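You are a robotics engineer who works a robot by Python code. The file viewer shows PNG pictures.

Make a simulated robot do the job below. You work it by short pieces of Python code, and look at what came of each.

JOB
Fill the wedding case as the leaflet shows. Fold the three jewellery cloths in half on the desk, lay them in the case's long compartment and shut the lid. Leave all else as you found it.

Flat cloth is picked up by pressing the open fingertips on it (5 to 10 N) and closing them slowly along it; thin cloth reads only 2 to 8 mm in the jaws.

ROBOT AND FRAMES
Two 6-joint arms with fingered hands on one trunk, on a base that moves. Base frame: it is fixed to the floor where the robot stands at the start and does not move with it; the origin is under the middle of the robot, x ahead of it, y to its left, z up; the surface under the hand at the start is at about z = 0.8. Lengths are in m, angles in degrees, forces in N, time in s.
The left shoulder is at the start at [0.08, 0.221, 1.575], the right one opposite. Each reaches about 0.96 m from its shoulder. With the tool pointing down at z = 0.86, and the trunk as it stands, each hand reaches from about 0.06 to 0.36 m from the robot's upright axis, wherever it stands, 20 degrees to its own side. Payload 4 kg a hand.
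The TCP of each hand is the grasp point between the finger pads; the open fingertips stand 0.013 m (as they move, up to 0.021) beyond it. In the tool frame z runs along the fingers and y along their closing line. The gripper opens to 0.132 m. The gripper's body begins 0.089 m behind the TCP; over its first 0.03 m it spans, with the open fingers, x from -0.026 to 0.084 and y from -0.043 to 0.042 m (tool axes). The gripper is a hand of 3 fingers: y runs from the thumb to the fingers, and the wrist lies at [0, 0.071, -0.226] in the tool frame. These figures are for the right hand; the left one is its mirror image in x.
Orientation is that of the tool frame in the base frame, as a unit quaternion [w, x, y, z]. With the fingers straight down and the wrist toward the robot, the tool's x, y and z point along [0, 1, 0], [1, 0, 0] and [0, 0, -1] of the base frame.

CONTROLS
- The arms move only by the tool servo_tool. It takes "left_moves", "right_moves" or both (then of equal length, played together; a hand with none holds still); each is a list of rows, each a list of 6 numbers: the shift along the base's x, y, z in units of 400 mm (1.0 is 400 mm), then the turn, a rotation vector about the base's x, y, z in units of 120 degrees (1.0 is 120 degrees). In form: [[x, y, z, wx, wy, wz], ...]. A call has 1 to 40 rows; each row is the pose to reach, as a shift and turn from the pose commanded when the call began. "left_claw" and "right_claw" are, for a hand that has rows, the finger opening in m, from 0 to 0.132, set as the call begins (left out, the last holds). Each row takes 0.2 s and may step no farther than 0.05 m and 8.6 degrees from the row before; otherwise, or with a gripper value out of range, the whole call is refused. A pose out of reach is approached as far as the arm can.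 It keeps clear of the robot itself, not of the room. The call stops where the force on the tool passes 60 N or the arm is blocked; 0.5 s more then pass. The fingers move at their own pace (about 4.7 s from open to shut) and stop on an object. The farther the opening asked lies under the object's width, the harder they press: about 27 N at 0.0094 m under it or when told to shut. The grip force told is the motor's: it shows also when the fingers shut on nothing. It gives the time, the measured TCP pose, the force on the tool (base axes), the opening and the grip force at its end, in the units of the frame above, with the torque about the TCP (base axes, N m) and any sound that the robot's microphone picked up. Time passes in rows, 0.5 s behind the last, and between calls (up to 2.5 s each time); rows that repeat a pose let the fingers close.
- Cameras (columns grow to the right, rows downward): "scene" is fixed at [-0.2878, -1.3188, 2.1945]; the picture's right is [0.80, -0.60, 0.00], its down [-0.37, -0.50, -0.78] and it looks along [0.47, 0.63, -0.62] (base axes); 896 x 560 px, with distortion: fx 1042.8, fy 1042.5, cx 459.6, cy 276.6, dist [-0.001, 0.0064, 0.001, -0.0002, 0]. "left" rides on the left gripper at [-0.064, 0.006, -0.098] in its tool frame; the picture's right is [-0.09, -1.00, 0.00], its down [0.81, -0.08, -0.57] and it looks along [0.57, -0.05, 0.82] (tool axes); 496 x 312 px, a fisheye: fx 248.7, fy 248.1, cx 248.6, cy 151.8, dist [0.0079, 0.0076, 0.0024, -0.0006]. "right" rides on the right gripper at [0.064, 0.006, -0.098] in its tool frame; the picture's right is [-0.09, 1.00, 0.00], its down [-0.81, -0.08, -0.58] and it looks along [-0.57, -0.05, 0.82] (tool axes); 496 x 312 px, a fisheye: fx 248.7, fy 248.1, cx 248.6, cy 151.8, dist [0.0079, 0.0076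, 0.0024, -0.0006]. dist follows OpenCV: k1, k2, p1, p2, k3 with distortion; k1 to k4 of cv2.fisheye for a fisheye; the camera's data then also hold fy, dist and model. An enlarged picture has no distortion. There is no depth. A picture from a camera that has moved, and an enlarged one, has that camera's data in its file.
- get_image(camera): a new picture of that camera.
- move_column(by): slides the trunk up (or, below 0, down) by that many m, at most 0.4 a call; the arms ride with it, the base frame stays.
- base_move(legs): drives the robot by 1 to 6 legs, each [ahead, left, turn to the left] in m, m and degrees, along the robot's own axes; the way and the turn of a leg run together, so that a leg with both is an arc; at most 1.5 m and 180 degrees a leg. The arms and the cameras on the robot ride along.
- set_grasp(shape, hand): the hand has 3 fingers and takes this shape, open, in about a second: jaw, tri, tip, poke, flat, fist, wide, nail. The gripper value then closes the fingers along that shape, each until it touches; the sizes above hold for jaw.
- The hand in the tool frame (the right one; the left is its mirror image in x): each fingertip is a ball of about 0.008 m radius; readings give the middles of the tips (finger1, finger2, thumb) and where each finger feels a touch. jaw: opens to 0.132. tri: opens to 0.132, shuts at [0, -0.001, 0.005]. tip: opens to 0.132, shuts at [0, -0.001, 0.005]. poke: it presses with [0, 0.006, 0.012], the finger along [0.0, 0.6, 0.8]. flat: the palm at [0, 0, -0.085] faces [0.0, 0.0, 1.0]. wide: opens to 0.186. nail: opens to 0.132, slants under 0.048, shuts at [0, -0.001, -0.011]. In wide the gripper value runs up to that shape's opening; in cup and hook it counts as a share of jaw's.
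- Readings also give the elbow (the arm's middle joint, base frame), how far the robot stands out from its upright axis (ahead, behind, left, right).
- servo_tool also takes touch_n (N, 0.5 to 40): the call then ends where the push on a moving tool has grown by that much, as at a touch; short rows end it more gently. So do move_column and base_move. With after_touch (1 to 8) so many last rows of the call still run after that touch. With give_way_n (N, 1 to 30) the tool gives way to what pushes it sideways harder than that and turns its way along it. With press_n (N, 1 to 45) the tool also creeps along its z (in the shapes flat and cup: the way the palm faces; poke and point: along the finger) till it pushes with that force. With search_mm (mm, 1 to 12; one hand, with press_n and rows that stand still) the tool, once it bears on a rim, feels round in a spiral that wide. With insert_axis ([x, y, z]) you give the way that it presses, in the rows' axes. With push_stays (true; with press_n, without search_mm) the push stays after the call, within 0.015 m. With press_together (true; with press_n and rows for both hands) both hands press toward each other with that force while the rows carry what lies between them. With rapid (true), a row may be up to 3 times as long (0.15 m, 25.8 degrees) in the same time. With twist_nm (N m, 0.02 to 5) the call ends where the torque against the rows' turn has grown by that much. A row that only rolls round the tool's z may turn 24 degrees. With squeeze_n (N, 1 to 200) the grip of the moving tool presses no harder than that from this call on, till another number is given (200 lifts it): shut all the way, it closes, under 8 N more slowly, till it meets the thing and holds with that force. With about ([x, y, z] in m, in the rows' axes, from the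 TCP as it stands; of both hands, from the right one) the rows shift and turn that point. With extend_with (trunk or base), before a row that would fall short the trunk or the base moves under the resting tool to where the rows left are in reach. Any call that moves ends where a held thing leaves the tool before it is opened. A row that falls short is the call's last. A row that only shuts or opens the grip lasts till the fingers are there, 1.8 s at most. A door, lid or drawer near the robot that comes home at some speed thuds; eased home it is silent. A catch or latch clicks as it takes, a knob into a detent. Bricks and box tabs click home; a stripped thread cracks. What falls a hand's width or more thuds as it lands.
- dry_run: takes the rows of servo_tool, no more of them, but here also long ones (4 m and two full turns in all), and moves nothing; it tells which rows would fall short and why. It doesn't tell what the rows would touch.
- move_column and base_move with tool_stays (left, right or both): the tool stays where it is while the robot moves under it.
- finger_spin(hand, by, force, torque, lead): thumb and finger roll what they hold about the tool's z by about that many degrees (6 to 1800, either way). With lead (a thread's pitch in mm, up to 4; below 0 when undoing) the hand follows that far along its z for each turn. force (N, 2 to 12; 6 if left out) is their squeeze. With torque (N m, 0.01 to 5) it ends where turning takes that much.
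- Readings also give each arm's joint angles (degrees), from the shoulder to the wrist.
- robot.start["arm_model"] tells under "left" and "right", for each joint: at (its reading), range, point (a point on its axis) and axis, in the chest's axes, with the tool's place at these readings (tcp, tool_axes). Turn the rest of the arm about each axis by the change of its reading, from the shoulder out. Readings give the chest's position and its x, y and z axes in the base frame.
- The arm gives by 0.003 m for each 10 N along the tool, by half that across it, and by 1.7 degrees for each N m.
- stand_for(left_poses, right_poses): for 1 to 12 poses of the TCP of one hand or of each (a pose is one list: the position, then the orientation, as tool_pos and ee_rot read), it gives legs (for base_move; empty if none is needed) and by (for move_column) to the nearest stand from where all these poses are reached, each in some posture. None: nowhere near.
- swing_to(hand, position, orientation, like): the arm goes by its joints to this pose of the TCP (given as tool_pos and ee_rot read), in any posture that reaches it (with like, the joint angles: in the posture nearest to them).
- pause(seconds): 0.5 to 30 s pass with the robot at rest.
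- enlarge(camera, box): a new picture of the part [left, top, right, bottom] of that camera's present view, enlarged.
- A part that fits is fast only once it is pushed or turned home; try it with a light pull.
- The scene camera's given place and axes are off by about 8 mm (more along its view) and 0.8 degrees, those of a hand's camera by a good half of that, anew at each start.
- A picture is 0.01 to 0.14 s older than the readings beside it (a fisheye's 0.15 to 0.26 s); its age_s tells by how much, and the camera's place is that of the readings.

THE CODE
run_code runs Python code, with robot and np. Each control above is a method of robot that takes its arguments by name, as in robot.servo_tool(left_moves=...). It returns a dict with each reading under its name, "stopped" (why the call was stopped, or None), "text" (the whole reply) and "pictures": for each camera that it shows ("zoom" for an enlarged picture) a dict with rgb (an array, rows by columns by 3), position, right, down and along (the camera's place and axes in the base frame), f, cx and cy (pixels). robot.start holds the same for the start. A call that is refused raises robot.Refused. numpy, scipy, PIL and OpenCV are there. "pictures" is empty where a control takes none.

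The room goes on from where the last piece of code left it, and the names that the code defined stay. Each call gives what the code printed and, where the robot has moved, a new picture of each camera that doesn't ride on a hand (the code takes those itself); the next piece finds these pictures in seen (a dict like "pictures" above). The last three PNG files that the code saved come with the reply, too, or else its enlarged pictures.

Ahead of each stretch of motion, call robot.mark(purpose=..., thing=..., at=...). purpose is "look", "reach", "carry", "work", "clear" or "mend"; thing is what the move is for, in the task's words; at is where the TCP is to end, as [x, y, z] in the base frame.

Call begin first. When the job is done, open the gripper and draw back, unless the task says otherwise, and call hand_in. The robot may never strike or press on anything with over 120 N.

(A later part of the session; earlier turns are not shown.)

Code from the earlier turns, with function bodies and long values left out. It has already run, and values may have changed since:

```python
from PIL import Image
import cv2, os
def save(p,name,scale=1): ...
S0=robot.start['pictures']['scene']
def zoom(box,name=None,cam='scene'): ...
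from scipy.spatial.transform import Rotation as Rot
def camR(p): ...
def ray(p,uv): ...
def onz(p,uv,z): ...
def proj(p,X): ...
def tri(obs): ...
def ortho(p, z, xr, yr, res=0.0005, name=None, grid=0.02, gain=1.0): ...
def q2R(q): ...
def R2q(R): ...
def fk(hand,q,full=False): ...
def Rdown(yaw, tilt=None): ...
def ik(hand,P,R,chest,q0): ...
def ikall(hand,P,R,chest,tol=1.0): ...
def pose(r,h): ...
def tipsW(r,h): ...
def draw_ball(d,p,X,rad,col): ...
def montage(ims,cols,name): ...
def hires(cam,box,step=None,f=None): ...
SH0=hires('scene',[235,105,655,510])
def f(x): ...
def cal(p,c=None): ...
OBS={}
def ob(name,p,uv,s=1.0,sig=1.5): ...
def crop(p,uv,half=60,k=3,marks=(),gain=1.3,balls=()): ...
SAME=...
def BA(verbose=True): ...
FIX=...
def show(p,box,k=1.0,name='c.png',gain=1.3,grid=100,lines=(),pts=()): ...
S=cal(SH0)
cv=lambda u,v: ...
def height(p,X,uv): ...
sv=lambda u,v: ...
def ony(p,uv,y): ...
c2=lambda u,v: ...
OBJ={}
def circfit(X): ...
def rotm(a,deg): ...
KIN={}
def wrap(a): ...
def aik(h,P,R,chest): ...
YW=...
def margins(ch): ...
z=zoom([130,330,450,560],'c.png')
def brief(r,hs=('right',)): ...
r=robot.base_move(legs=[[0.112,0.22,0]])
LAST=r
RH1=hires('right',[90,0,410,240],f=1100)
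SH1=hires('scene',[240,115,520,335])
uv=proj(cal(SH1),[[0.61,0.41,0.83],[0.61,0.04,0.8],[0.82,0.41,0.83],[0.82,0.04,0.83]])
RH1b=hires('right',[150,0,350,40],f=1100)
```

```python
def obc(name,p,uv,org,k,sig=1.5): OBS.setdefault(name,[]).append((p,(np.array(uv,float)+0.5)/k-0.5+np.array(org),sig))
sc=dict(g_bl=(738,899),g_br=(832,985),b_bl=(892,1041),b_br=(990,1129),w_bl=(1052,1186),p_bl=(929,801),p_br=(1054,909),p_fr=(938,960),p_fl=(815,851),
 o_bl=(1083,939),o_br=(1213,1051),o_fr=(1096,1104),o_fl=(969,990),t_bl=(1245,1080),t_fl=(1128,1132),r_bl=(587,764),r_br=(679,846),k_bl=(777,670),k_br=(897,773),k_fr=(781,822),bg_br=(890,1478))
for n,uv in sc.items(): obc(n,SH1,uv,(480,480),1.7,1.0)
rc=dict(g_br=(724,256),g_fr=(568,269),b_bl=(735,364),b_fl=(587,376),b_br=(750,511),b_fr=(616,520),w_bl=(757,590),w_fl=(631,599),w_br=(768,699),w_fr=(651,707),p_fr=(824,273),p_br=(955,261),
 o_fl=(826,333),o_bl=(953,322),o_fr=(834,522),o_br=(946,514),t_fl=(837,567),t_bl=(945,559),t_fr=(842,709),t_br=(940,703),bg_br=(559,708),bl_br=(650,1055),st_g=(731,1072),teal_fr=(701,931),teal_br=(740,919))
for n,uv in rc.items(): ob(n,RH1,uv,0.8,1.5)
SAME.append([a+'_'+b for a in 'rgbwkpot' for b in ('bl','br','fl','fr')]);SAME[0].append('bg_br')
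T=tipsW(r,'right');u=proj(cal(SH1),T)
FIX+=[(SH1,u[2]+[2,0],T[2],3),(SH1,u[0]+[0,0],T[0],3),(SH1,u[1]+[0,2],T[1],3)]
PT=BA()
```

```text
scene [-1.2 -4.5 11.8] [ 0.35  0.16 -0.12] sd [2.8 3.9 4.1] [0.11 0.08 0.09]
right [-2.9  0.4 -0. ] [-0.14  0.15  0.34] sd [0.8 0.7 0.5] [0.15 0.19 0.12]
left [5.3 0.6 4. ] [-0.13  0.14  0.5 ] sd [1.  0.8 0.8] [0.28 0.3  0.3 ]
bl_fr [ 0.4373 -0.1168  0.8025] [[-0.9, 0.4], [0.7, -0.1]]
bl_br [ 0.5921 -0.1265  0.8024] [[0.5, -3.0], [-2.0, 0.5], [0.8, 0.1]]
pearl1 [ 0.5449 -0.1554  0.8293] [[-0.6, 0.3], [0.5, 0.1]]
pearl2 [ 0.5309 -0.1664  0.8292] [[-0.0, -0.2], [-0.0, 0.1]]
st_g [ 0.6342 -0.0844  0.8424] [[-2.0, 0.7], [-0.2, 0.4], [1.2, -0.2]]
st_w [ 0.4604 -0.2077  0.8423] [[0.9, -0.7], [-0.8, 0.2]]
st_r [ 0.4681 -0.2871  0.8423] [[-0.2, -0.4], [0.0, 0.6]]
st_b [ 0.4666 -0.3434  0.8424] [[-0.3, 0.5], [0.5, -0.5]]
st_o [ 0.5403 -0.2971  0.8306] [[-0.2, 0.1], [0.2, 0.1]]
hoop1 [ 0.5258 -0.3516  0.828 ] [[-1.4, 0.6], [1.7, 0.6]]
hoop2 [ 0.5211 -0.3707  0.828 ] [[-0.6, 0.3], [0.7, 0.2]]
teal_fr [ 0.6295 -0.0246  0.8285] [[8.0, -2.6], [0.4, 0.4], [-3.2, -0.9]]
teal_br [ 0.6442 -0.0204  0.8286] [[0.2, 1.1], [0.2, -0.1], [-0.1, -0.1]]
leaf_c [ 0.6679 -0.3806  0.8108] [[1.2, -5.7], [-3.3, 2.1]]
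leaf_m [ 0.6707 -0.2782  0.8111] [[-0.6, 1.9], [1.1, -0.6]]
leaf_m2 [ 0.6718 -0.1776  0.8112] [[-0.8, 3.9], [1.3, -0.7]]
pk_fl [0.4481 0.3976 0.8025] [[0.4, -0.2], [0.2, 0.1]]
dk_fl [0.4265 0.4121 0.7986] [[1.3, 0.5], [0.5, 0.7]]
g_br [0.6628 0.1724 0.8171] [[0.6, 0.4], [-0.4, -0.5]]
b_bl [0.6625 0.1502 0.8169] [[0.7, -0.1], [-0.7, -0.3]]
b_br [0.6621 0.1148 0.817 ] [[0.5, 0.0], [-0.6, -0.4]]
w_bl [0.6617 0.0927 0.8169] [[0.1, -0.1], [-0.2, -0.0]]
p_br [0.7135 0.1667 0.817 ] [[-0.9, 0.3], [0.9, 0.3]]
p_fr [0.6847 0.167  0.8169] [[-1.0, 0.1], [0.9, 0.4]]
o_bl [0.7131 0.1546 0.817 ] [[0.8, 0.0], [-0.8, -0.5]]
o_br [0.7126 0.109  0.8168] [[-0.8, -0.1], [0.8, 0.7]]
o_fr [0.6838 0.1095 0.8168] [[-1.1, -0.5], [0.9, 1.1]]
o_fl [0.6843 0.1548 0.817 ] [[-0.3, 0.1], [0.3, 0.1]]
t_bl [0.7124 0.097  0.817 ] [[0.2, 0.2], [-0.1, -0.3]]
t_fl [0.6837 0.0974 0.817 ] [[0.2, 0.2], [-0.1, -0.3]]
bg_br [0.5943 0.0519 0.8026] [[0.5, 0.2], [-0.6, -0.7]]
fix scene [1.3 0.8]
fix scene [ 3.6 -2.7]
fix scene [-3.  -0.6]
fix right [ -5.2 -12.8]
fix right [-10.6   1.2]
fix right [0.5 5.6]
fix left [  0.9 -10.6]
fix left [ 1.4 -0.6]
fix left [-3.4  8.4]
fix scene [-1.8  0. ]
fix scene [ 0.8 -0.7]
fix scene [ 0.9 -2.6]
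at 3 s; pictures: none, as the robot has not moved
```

```python
from scipy.interpolate import PchipInterpolator
from scipy.spatial.transform import Slerp
CMD={h:pose(LAST,h) for h in ('left','right')}
def path(h,wps,step=0.04,astep=8.0,ease=True,n=None):
    """wps: list of (P,R). smooth rows from the commanded pose"""
    Ps=[CMD[h][0]]+[np.array(w[0],float) for w in wps];Rs=[CMD[h][1]]+[w[1] for w in wps]
    c=[max(np.linalg.norm(Ps[i+1]-Ps[i])/step,np.degrees(Rot.from_matrix(Rs[i+1]@Rs[i].T).magnitude())/astep,1e-3) for i in range(len(wps))]
    s=np.r_[0,np.cumsum(c)];fp=PchipInterpolator(s,np.array(Ps));sl=Slerp(s,Rot.from_matrix(np.array(Rs)))
    N=n or max(1,int(np.ceil(s[-1])))
    while True:
        w=np.ones(N)
        if ease and N>=4: w[0]=0.6;w[-1]=0.45;w[-2]=0.8
        t=np.clip(np.cumsum(w)/w.sum()*s[-1],0,s[-1]);P=fp(t);R=sl(t)
        dp=np.linalg.norm(np.diff(np.vstack([Ps[0],P]),axis=0),axis=1).max();RR=Rot.concatenate([Rot.from_matrix(Rs[0]),R])
        da=np.degrees((RR[1:]*RR[:-1].inv()).magnitude()).max()
        if (dp<=min(0.049,step*1.25) and da<=8.5) or n: break
        N+=1
    return [(P[i],R[i].as_matrix()) for i in range(N)]
def torows(h,poses):
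    P0,R0_=CMD[h];rows=[];prev=np.zeros(3)
    for P,R in poses:
        v=Rot.from_matrix(R@R0_.T).as_rotvec();a=np.linalg.norm(v)
        if a>1e-6:
            v2=v*(1-2*np.pi/a)
            if np.linalg.norm(v2-prev)<np.linalg.norm(v-prev): v=v2
        prev=v;rows.append([float(x) for x in np.r_[(P-P0)/0.4,np.degrees(v)/120]])
    return rows
def check(h,poses,chest=None):
    ch=LAST['chest position'] if chest is None else chest
    o=[aik(h,P,R,ch) for P,R in poses];m=[x[1] for x in o];i=int(np.argmin(m))
    print('rows',len(poses),'min margin %.1f at %d'%(m[i],i),np.round(o[i][0]),'end',np.round(o[-1][0]),'max dq',np.round(np.abs(np.diff([x[0] for x in o],axis=0)).max()) if len(o)>1 else 0)
    return min(m)
def run(h,poses,claw=None,quiet=False,**kw):
    global LAST
    a={h+'_moves':torows(h,poses)}
    if claw is not None: a[h+'_claw']=float(claw)
    r=robot.servo_tool(**a,**kw);LAST=r
    P,R=pose(r,h)
    if r['stopped'] or 'press_n' in kw or 'give_way_n' in kw or np.linalg.norm(P-poses[-1][0])>0.004: CMD[h]=(P,R)
    else: CMD[h]=poses[-1]
    if not quiet: brief(r,(h,))
    return r
def go(h,wps,claw=None,step=0.04,astep=8.0,**kw):
    p=path(h,wps,step,astep);check(h,p);return run(h,p,claw,**kw)
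def column(by,**kw):
    global LAST
    r=robot.move_column(by=by,**kw);LAST=r
    for h in CMD: CMD[h]=pose(r,h)
    brief(r);return r
def handpic(h,box=(90,0,410,240),f=1100):
    p=hires(h,list(box),f=f);p['tool']=pose(LAST,h);return p
c=OBJ['copper']['c']
p=path('right',[([0.615,0.04,0.975],Rdown(35)),([0.595,-0.13,1.0],Rdown(90)),([c[0],c[1],1.0],Rdown(130))]);check('right',p)
print(robot.dry_run(right_moves=torows('right',p))['text'])
```

```text
rows 17 min margin -13.1 at 3 [ -10.   18.    0.   73.  -16. -128.  -25.] end [  30.    7.    0.   92.  -15.  -62. -157.] max dq 12.0
right hand would fall short: row 1, 2, 3, 4, 5, 6, 7, 8, 9, 10, 11, 12, 13, 14, 15, 16, 17 (row 1: joint 5 at its end (1 is at the shoulder); short by 0.017 m and 5.0 degrees; another posture of the arm reaches the last pose; with extend_with the robot looks for a place from which the rows are in reach)
right fingertips at the last pose, as now bent (base frame): [[0.554, -0.218, 0.996], [0.572, -0.202, 0.996], [0.659, -0.324, 0.997]]
at 3 s; pictures: scene
```

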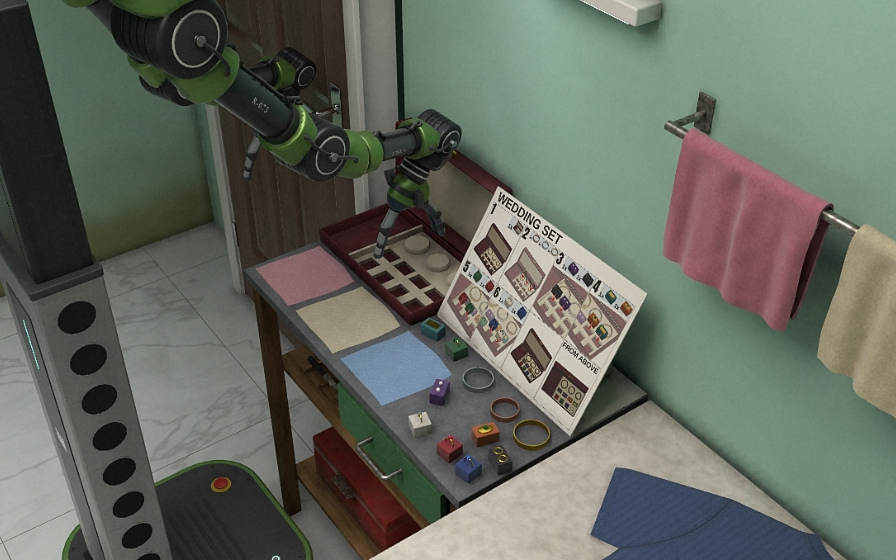

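```python
p=path('right',[([0.635,0.05,0.95],Rdown(28,[0,-10,0])),([0.60,-0.07,0.97],Rdown(68,[0,-8,0])),([0.60,-0.19,0.99],Rdown(105)),([c[0],c[1],1.0],Rdown(130))]);m=check('right',p)
print([round(aik('right',P,R,LAST['chest position'])[1],1) for P,R in p])
t=robot.dry_run(right_moves=torows('right',p))['text'];print(t)
if 'fall short' not in t:
    r=run('right',p,claw=0.07)
    RH2=handpic('right');save(RH2,'rh.png',0.8)
```

```text
rows 17 min margin -4.9 at 2 [ -11.   19.    0.   69.   -9. -120.  -10.] end [  30.    7.    0.   92.  -15.  -62. -157.] max dq 12.0
[np.float64(-2.3), np.float64(-4.7), np.float64(-4.9), np.float64(-3.3), np.float64(-2.1), np.float64(0.4), np.float64(4.2), np.float64(9.2), np.float64(14.8), np.float64(20.3), np.float64(26.0), np.float64(31.6), np.float64(36.9), np.float64(42.6), np.float64(30.7), np.float64(20.6), np.float64(14.8)]
right hand would fall short: row 1, 2, 3, 4, 5, 6, 7, 8, 9, 10, 11, 12, 13, 14, 15, 16, 17 (row 1: joint 5 at its end (1 is at the shoulder); short by 0.014 m and 4.0 degrees; another posture of the arm reaches the last pose; with extend_with the robot looks for a place from which the rows are in reach)
right fingertips at the last pose, as now bent (base frame): [[0.554, -0.218, 0.996], [0.572, -0.202, 0.996], [0.659, -0.324, 0.997]]
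at 3 s; pictures: scene
```

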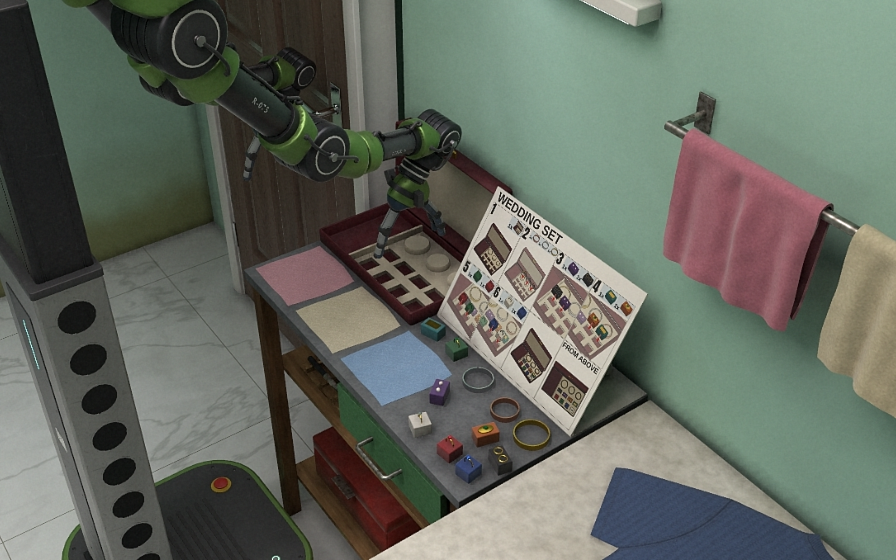

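```python
def jpath(h,wps,step=0.04,astep=8.0,chest=None):
    ch=np.array(LAST['chest position'] if chest is None else chest)
    W=[CMD[h]]+[(np.array(w[0],float),w[1]) for w in wps];Q=np.array([aik(h,P,R,ch)[0] for P,R in W])
    err=[]
    for (P,R),q in zip(W,Q):
        p,r_=fk(h,q);err.append(np.r_[P-p-ch,Rot.from_matrix(R@r_.T).as_rotvec()])
    c=[max(np.linalg.norm(W[i+1][0]-W[i][0])/step,np.degrees(Rot.from_matrix(W[i+1][1]@W[i][1].T).magnitude())/astep,1e-3) for i in range(len(wps))]
    s=np.r_[0,np.cumsum(c)];fq=PchipInterpolator(s,Q);fe=PchipInterpolator(s,np.array(err))
    tt=np.linspace(0,s[-1],400);PP=[];RR=[]
    for t in tt:
        p,r_=fk(h,fq(t));e=fe(t);PP.append(p+ch+e[:3]);RR.append(Rot.from_rotvec(e[3:]).as_matrix()@r_)
    PP=np.array(PP);Rr=Rot.from_matrix(np.array(RR))
    cost=np.r_[0,np.cumsum(np.maximum(np.linalg.norm(np.diff(PP,axis=0),axis=1)/step,np.degrees((Rr[1:]*Rr[:-1].inv()).magnitude())/astep))]
    N=int(np.ceil(cost[-1]+1.15));w=np.ones(N);w[0]=.6;w[-1]=.45;w[-2]=.8
    out=[]
    for t in np.interp(np.cumsum(w)/w.sum()*cost[-1],cost,tt):
        p,r_=fk(h,fq(t));e=fe(t);out.append((p+ch+e[:3],Rot.from_rotvec(e[3:]).as_matrix()@r_))
    return out
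def listp(p):
    for P,R in p: print(np.round(P,3),'yaw %.0f'%np.degrees(np.arctan2(R[1,1],R[0,1])),'z',np.round(R[:,2],2))
p=jpath('right',[([0.635,0.03,0.96],Rdown(35,[0,-16,0])),([c[0],c[1],1.0],Rdown(130))]);check('right',p);listp(p)
t=robot.dry_run(right_moves=torows('right',p))['text'];print(t)
```

```text
rows 20 min margin 0.4 at 0 [ -13.   31.    0.   46.    6. -115.   10.] end [  30.    7.    0.   92.  -15.  -62. -157.] max dq 10.0
[0.673 0.119 0.935] yaw 4 z [ 0.05 -0.01 -1.  ]
[0.671 0.097 0.932] yaw 10 z [ 0.13 -0.03 -0.99]
[0.664 0.073 0.935] yaw 17 z [ 0.2  -0.06 -0.98]
[0.652 0.049 0.945] yaw 24 z [ 0.26 -0.07 -0.96]
[0.639 0.032 0.956] yaw 32 z [ 0.29 -0.04 -0.96]
[0.634 0.031 0.961] yaw 38 z [ 0.26  0.03 -0.96]
[0.631 0.032 0.965] yaw 45 z [ 0.23  0.11 -0.97]
[0.629 0.029 0.968] yaw 51 z [ 0.19  0.18 -0.96]
[0.629 0.022 0.972] yaw 58 z [ 0.16  0.24 -0.96]
[0.629 0.011 0.976] yaw 66 z [ 0.13  0.29 -0.95]
[ 0.629 -0.004  0.979] yaw 73 z [ 0.1   0.33 -0.94]
[ 0.63  -0.023  0.982] yaw 81 z [ 0.07  0.35 -0.94]
[ 0.63  -0.047  0.984] yaw 89 z [ 0.04  0.35 -0.94]
[ 0.629 -0.074  0.986] yaw 98 z [ 0.02  0.33 -0.94]
[ 0.628 -0.106  0.988] yaw 105 z [ 0.01  0.3  -0.95]
[ 0.626 -0.142  0.989] yaw 112 z [-0.    0.25 -0.97]
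[ 0.623 -0.18   0.992] yaw 119 z [-0.01  0.18 -0.98]
[ 0.619 -0.219  0.995] yaw 124 z [-0.01  0.11 -0.99]
[ 0.615 -0.249  0.998] yaw 128 z [-0.    0.04 -1.  ]
[ 0.612 -0.266  1.   ] yaw 130 z [ 0.  0. -1.]
every row is in reach
right fingertips at the last pose, as now bent (base frame): [[0.554, -0.218, 0.996], [0.572, -0.202, 0.996], [0.659, -0.324, 0.997]]
at 3 s; pictures: scene
```

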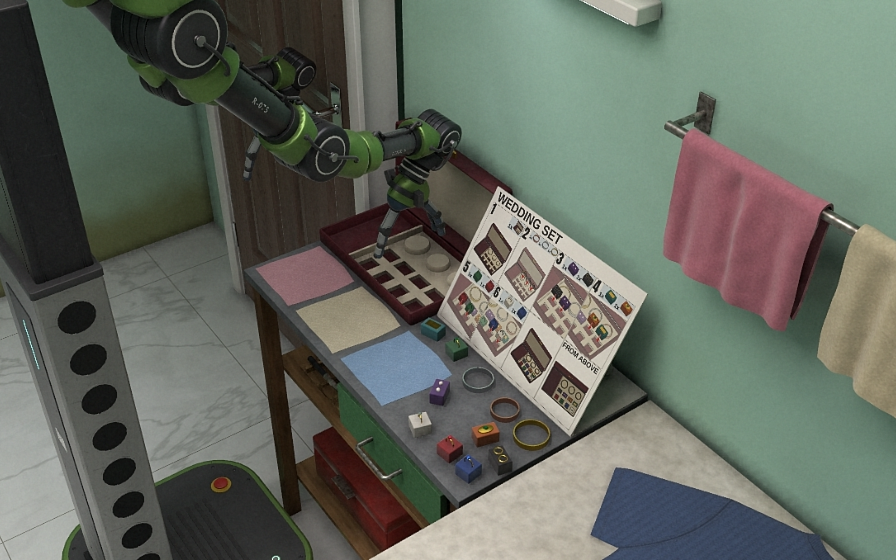

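```python
r=run('right',p,claw=0.07)
r=column(-0.118)
RH2=handpic('right');save(RH2,'rh.png',0.8)
```

```text
t 8.0 stopped None chest [0.1187, 0.222, 1.5745] base [0.1138, 0.2208, -0.0]
right [ 0.6108 -0.2658  1.0002] yaw 130.0 z [-0.003  0.003 -1.   ] F [0.0, 0.5, -0.2] T [-0.08, 0.03, -0.01] open 0.0697 grip 0.1
  tips [[0.0123, 0.0423, 0.0049], [-0.0126, 0.0427, 0.0051], [0.0, -0.0436, 0.0044]] q [30.2, 6.8, 0.0, 93.0, -14.1, -62.3, -157.8]
right joints allow a turn about the tool's z of: [100.0, -10.0]
t 10.1 stopped None chest [0.1071, 0.2223, 1.4565] base [0.1134, 0.2211, 0.1]
right [ 0.6063 -0.265   0.8853] yaw 130.1 z [ 0.003  0.003 -1.   ] F [-0.4, 0.4, 0.2] T [-0.06, -0.06, 0.0] open 0.0697 grip 0.0
  tips [[0.0123, 0.0423, 0.0049], [-0.0126, 0.0427, 0.0051], [0.0, -0.0436, 0.0044]] q [30.1, 7.1, 0.0, 92.5, -14.3, -62.2, -157.6]
the left wrist leant on something, up to 44 N | hardest press of base, trunk or arm so far: 44 N
at 10 s; hardest press of base, trunk or arm so far: 44 N; pictures: scene, rh.png
```

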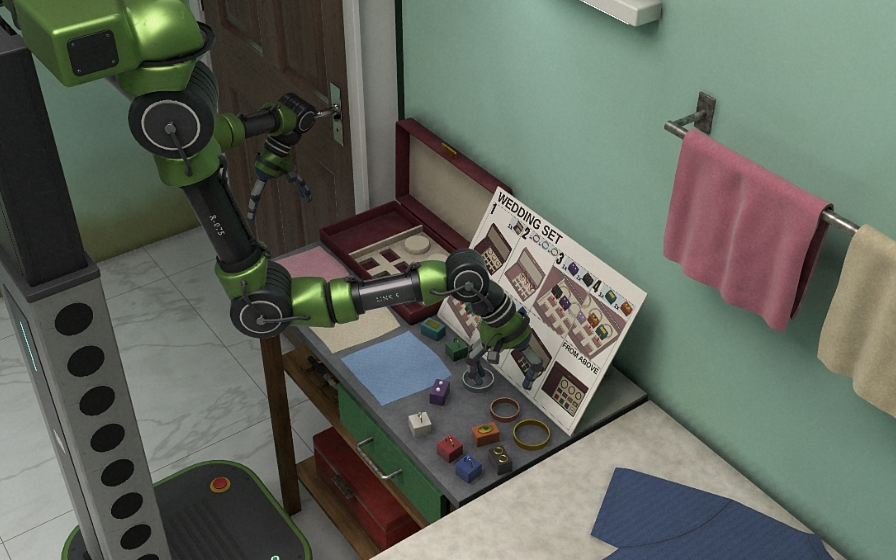

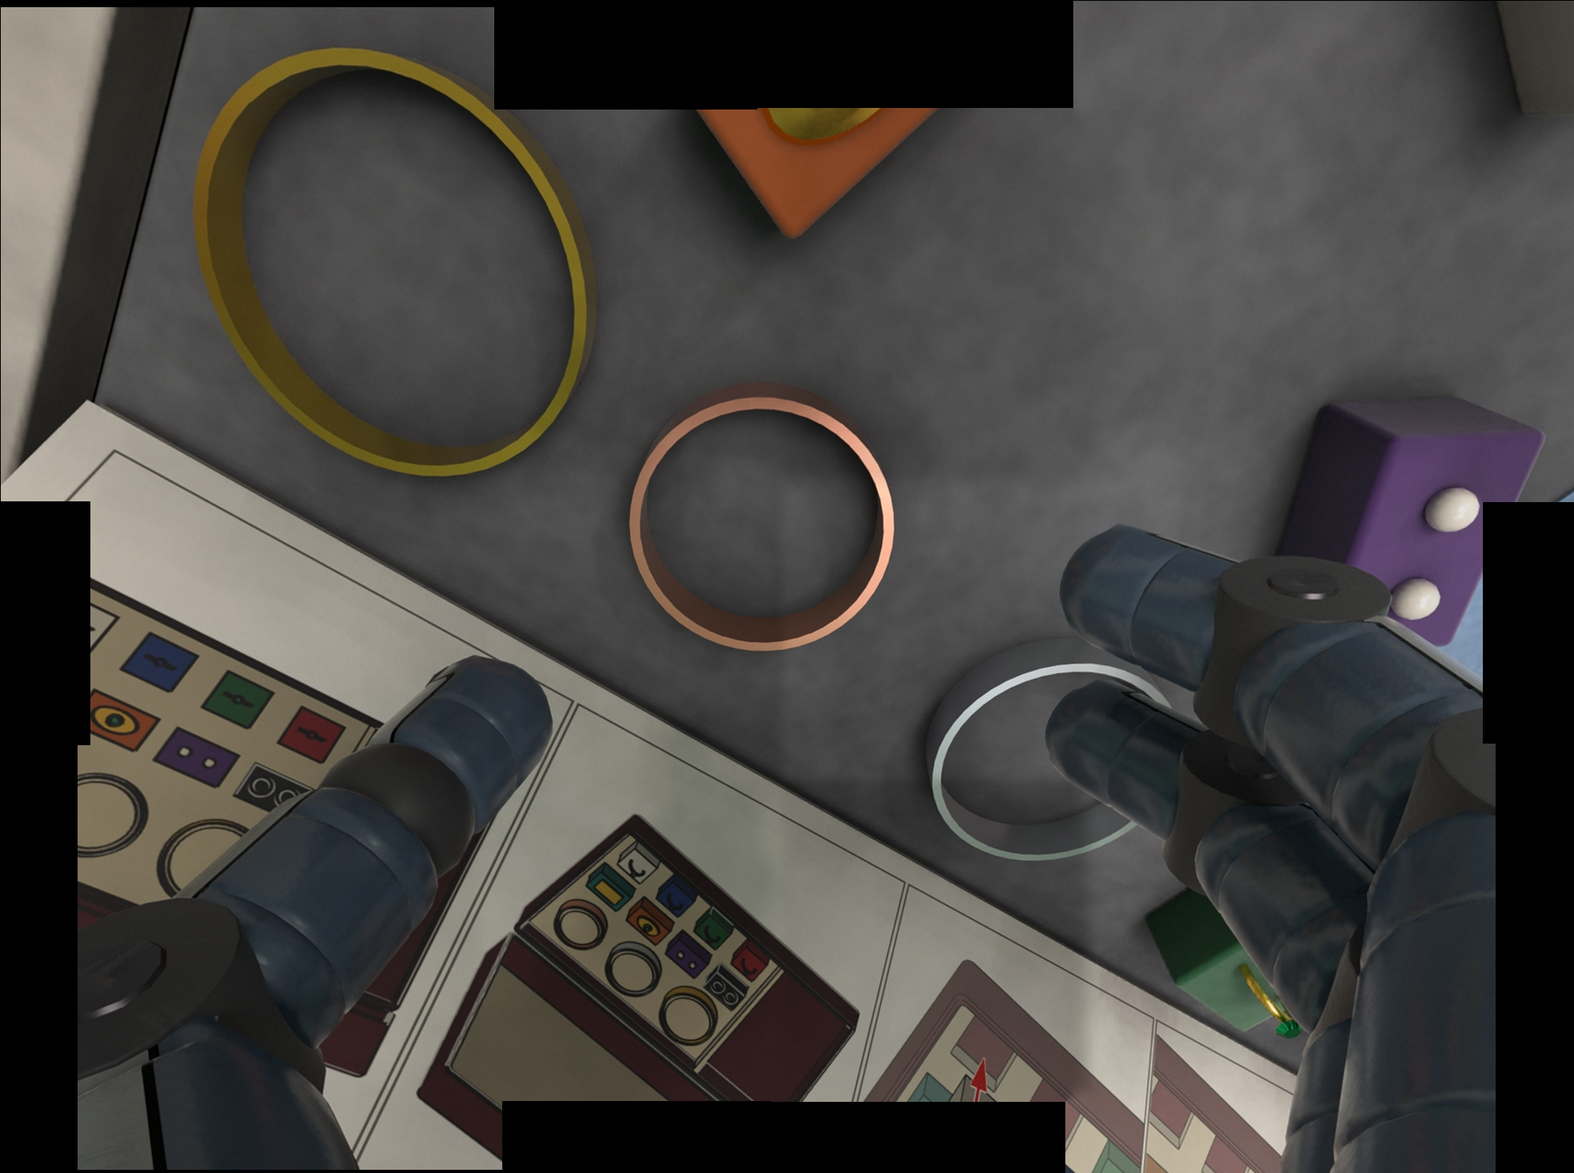

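```python
print(LAST['text'])
za=zoom([240,70,380,160],'c.png')
show(SH0,(300,0,900,400),1.5,'c2.png')
show(SH1,(200,0,800,400),1.5,'c3.png')
```

```text
time: 10.1
left_tool_pos: [0.6144, 0.5951, 0.7946]
left_ee_rot: [0.004, 0.705, 0.71, 0.005]
left_contact_force: [0.1, 0.0, 0.4]
left_torque: [0.0, 0.0, 0.01]
left_opening: 0.1318
left_grasp_force: 0.1
left_shape: jaw
left_fingertips: [[-0.0124, 0.0735, 0.005], [0.0117, 0.0741, 0.0052], [0.0003, -0.0744, 0.0042]]
left_joint angles: [17.0, 24.8, 0.0, 52.2, -11.7, -114.9, -18.0]
left_elbow: [0.377, 0.5, 1.132]
right_tool_pos: [0.6063, -0.265, 0.8853]
right_ee_rot: [0.002, -0.343, 0.939, 0.001]
right_contact_force: [-0.4, 0.4, 0.2]
right_torque: [-0.06, -0.06, 0.0]
right_opening: 0.0697
right_grasp_force: 0.0
right_shape: jaw
right_fingertips: [[0.0123, 0.0423, 0.0049], [-0.0126, 0.0427, 0.0051], [0.0, -0.0436, 0.0044]]
right_joint angles: [30.1, 7.1, 0.0, 92.5, -14.3, -62.2, -157.6]
right_elbow: [0.268, -0.04, 1.089]
the left wrist leant on something, up to 44 N
trunk travel left (down, up): [-0.709, 0.131]
robot x, y, heading: [0.1134, 0.2211, 0.1]
stands out: [0.63, 0.29, 0.42, 0.55]
chest position: [0.1071, 0.2223, 1.4565]
chest axes: [[1.0, 0.0021, 0.0054], [-0.0021, 1.0, -0.0001], [-0.0054, 0.0001, 1.0]]
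hardest press of base, trunk or arm so far: 44 N
at 10 s; hardest press of base, trunk or arm so far: 44 N; pictures: c.png, c2.png, c3.png
```

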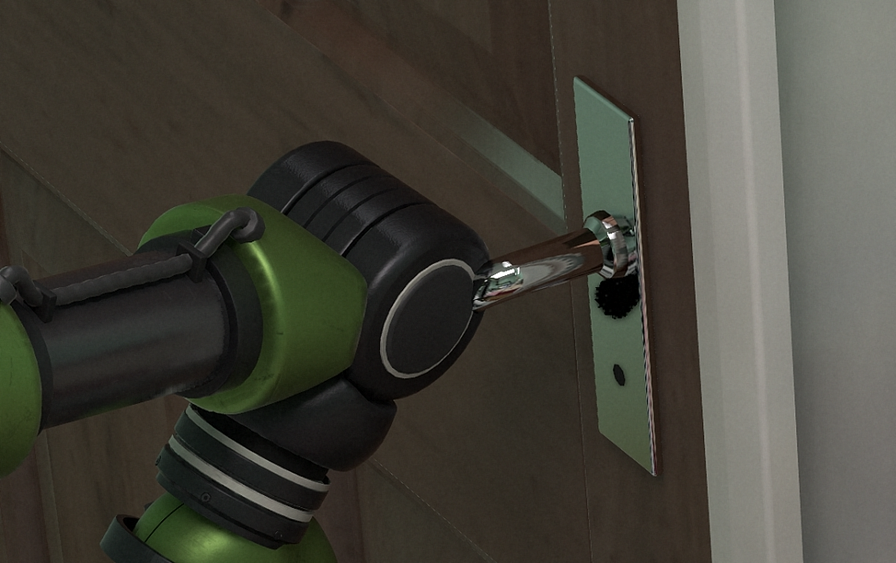

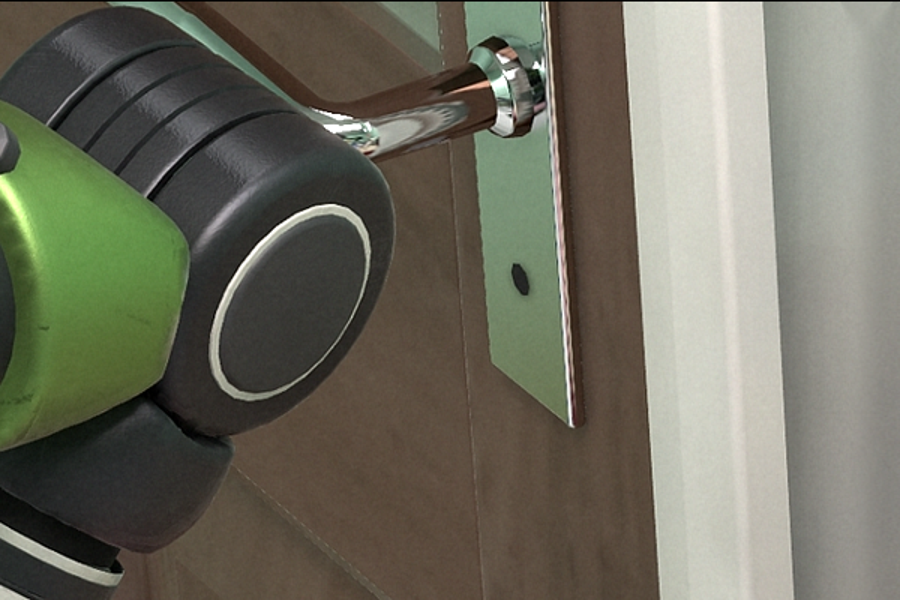

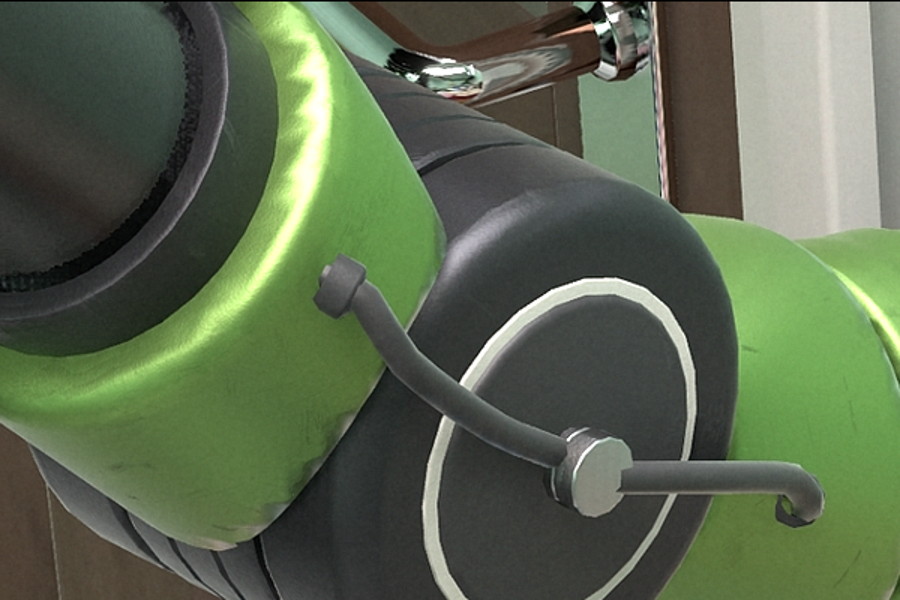

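```python
p=jpath('left',[([0.46,0.57,0.88],Rdown(-85,[0,-8,0]))]);check('left',p);
for P,R in p: print(np.round(P,3),np.round(P+R@KIN['left']['Wt'],3),np.round(R[:,2],2))
t=robot.dry_run(left_moves=torows('left',p))['text'];print(t)
if 'fall short' not in t:
    robot.mark(purpose='mend',thing='left wrist off the door handle',at=[0.46,0.57,0.88])
    r=run('left',p);brief(r);CMD['right']=pose(r,'right')
    za=zoom([240,70,380,160],'c.png')
```

```text
rows 13 min margin 2.2 at 0 [  17.   24.    0.   54.  -13. -113.  -22.] end [ 13. -19.   0. 118. -38. -86. -97.] max dq 7.0
[0.613 0.592 0.791] [0.673 0.59  1.02 ] [ 0.05 -0.01 -1.  ]
[0.608 0.588 0.787] [0.655 0.582 1.019] [ 0.1  -0.03 -0.99]
[0.602 0.583 0.786] [0.637 0.573 1.02 ] [ 0.14 -0.05 -0.99]
[0.593 0.578 0.787] [0.618 0.565 1.022] [ 0.17 -0.07 -0.98]
[0.582 0.574 0.791] [0.598 0.557 1.026] [ 0.19 -0.09 -0.98]
[0.569 0.57  0.796] [0.577 0.548 1.032] [ 0.2  -0.1  -0.97]
[0.555 0.567 0.804] [0.555 0.54  1.039] [ 0.21 -0.1  -0.97]
[0.539 0.565 0.814] [0.533 0.532 1.048] [ 0.2  -0.1  -0.97]
[0.522 0.564 0.826] [0.511 0.524 1.058] [ 0.19 -0.09 -0.98]
[0.504 0.565 0.84 ] [0.488 0.516 1.071] [ 0.18 -0.08 -0.98]
[0.485 0.566 0.856] [0.464 0.509 1.085] [ 0.16 -0.05 -0.99]
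[0.469 0.568 0.871] [0.445 0.503 1.097] [ 0.15 -0.02 -0.99]
[0.46 0.57 0.88] [0.435 0.5   1.104] [ 0.14 -0.   -0.99]
every row is in reach
left fingertips at the last pose, as now bent (base frame): [[0.457, 0.491, 0.869], [0.481, 0.493, 0.872], [0.456, 0.641, 0.872]]
t 13.5 stopped None chest [0.1169, 0.2214, 1.4565] base [0.1138, 0.2208, -0.0]
left [0.4627 0.5659 0.8755] yaw -85.2 z [ 0.137  0.012 -0.99 ] F [0.4, 0.0, -0.8] T [0.01, 0.05, 0.01] open 0.1318 grip 0.1
  tips [[-0.0124, 0.0735, 0.005], [0.0117, 0.0741, 0.0052], [0.0003, -0.0744, 0.0042]] q [11.8, -20.8, 0.0, 118.2, -38.8, -85.2, -95.0]
left joints allow a turn about the tool's z of: [20.0, -40.0] | the left wrist leant on something, up to 44 N | heard: thud | hardest press of base, trunk or arm so far: 44 N
t 13.5 stopped None chest [0.1169, 0.2214, 1.4565] base [0.1138, 0.2208, -0.0]
right [ 0.6105 -0.2664  0.8824] yaw 130.0 z [-0.001  0.004 -1.   ] F [0.0, -0.5, -0.3] T [0.07, -0.01, 0.0] open 0.0697 grip 0.0
  tips [[0.0123, 0.0423, 0.0049], [-0.0126, 0.0427, 0.0051], [0.0, -0.0436, 0.0044]] q [30.1, 6.9, 0.0, 92.8, -14.2, -62.3, -157.7]
left joints allow a turn about the tool's z of: [20.0, -40.0] | the left wrist leant on something, up to 44 N | heard: thud | hardest press of base, trunk or arm so far: 44 N
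at 14 s; hardest press of base, trunk or arm so far: 44 N; pictures: scene, c.png
```

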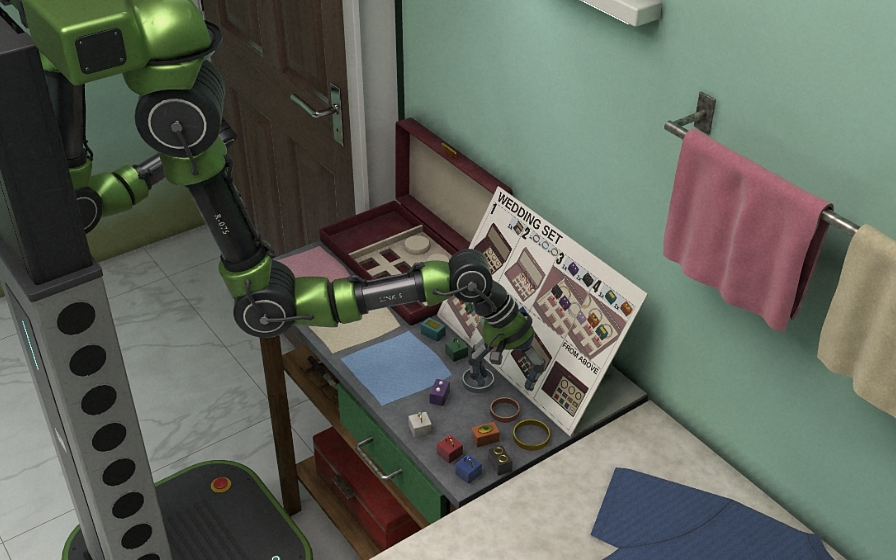

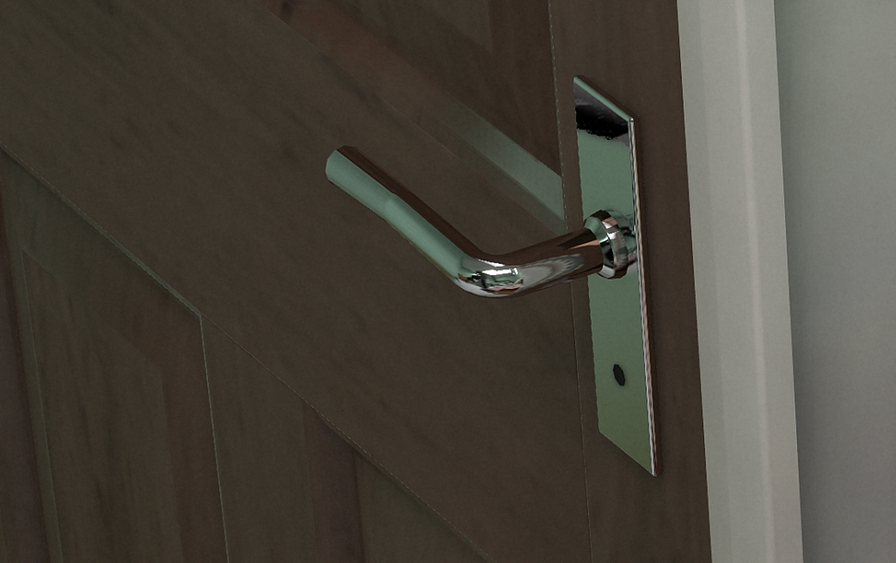

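```python
a=seen['scene']['rgb'].astype(int);b=S0['rgb'].astype(int)
D=np.clip(np.abs(cv2.GaussianBlur((a-b).astype(np.float32),(0,0),1)).max(2)*6,0,255).astype(np.uint8);Image.fromarray(D).resize((1344,840)).save('d.png')
for n,uv in dict(pearl2=(1451,509),pearl1=(1415,598),st_g=(1289,1029),leaf_c=(114,450)).items(): ob(n,RH2,uv,0.8,2)
# the doubled panel lines were picked loosely: drop them
for n in ('leaf_m','leaf_m2','leaf_c'): OBS.pop(n)
SAME=[g for g in SAME if 'leaf_c' not in g]
RH3=handpic('right',(60,0,450,240));save(RH3,'rh.png',0.6)
show(SH0,(1600,1550,2200,2150),2.5,'c2.png',gain=1.3)
```

```text
at 14 s; hardest press of base, trunk or arm so far: 44 N; pictures: d.png, rh.png, c2.png
```

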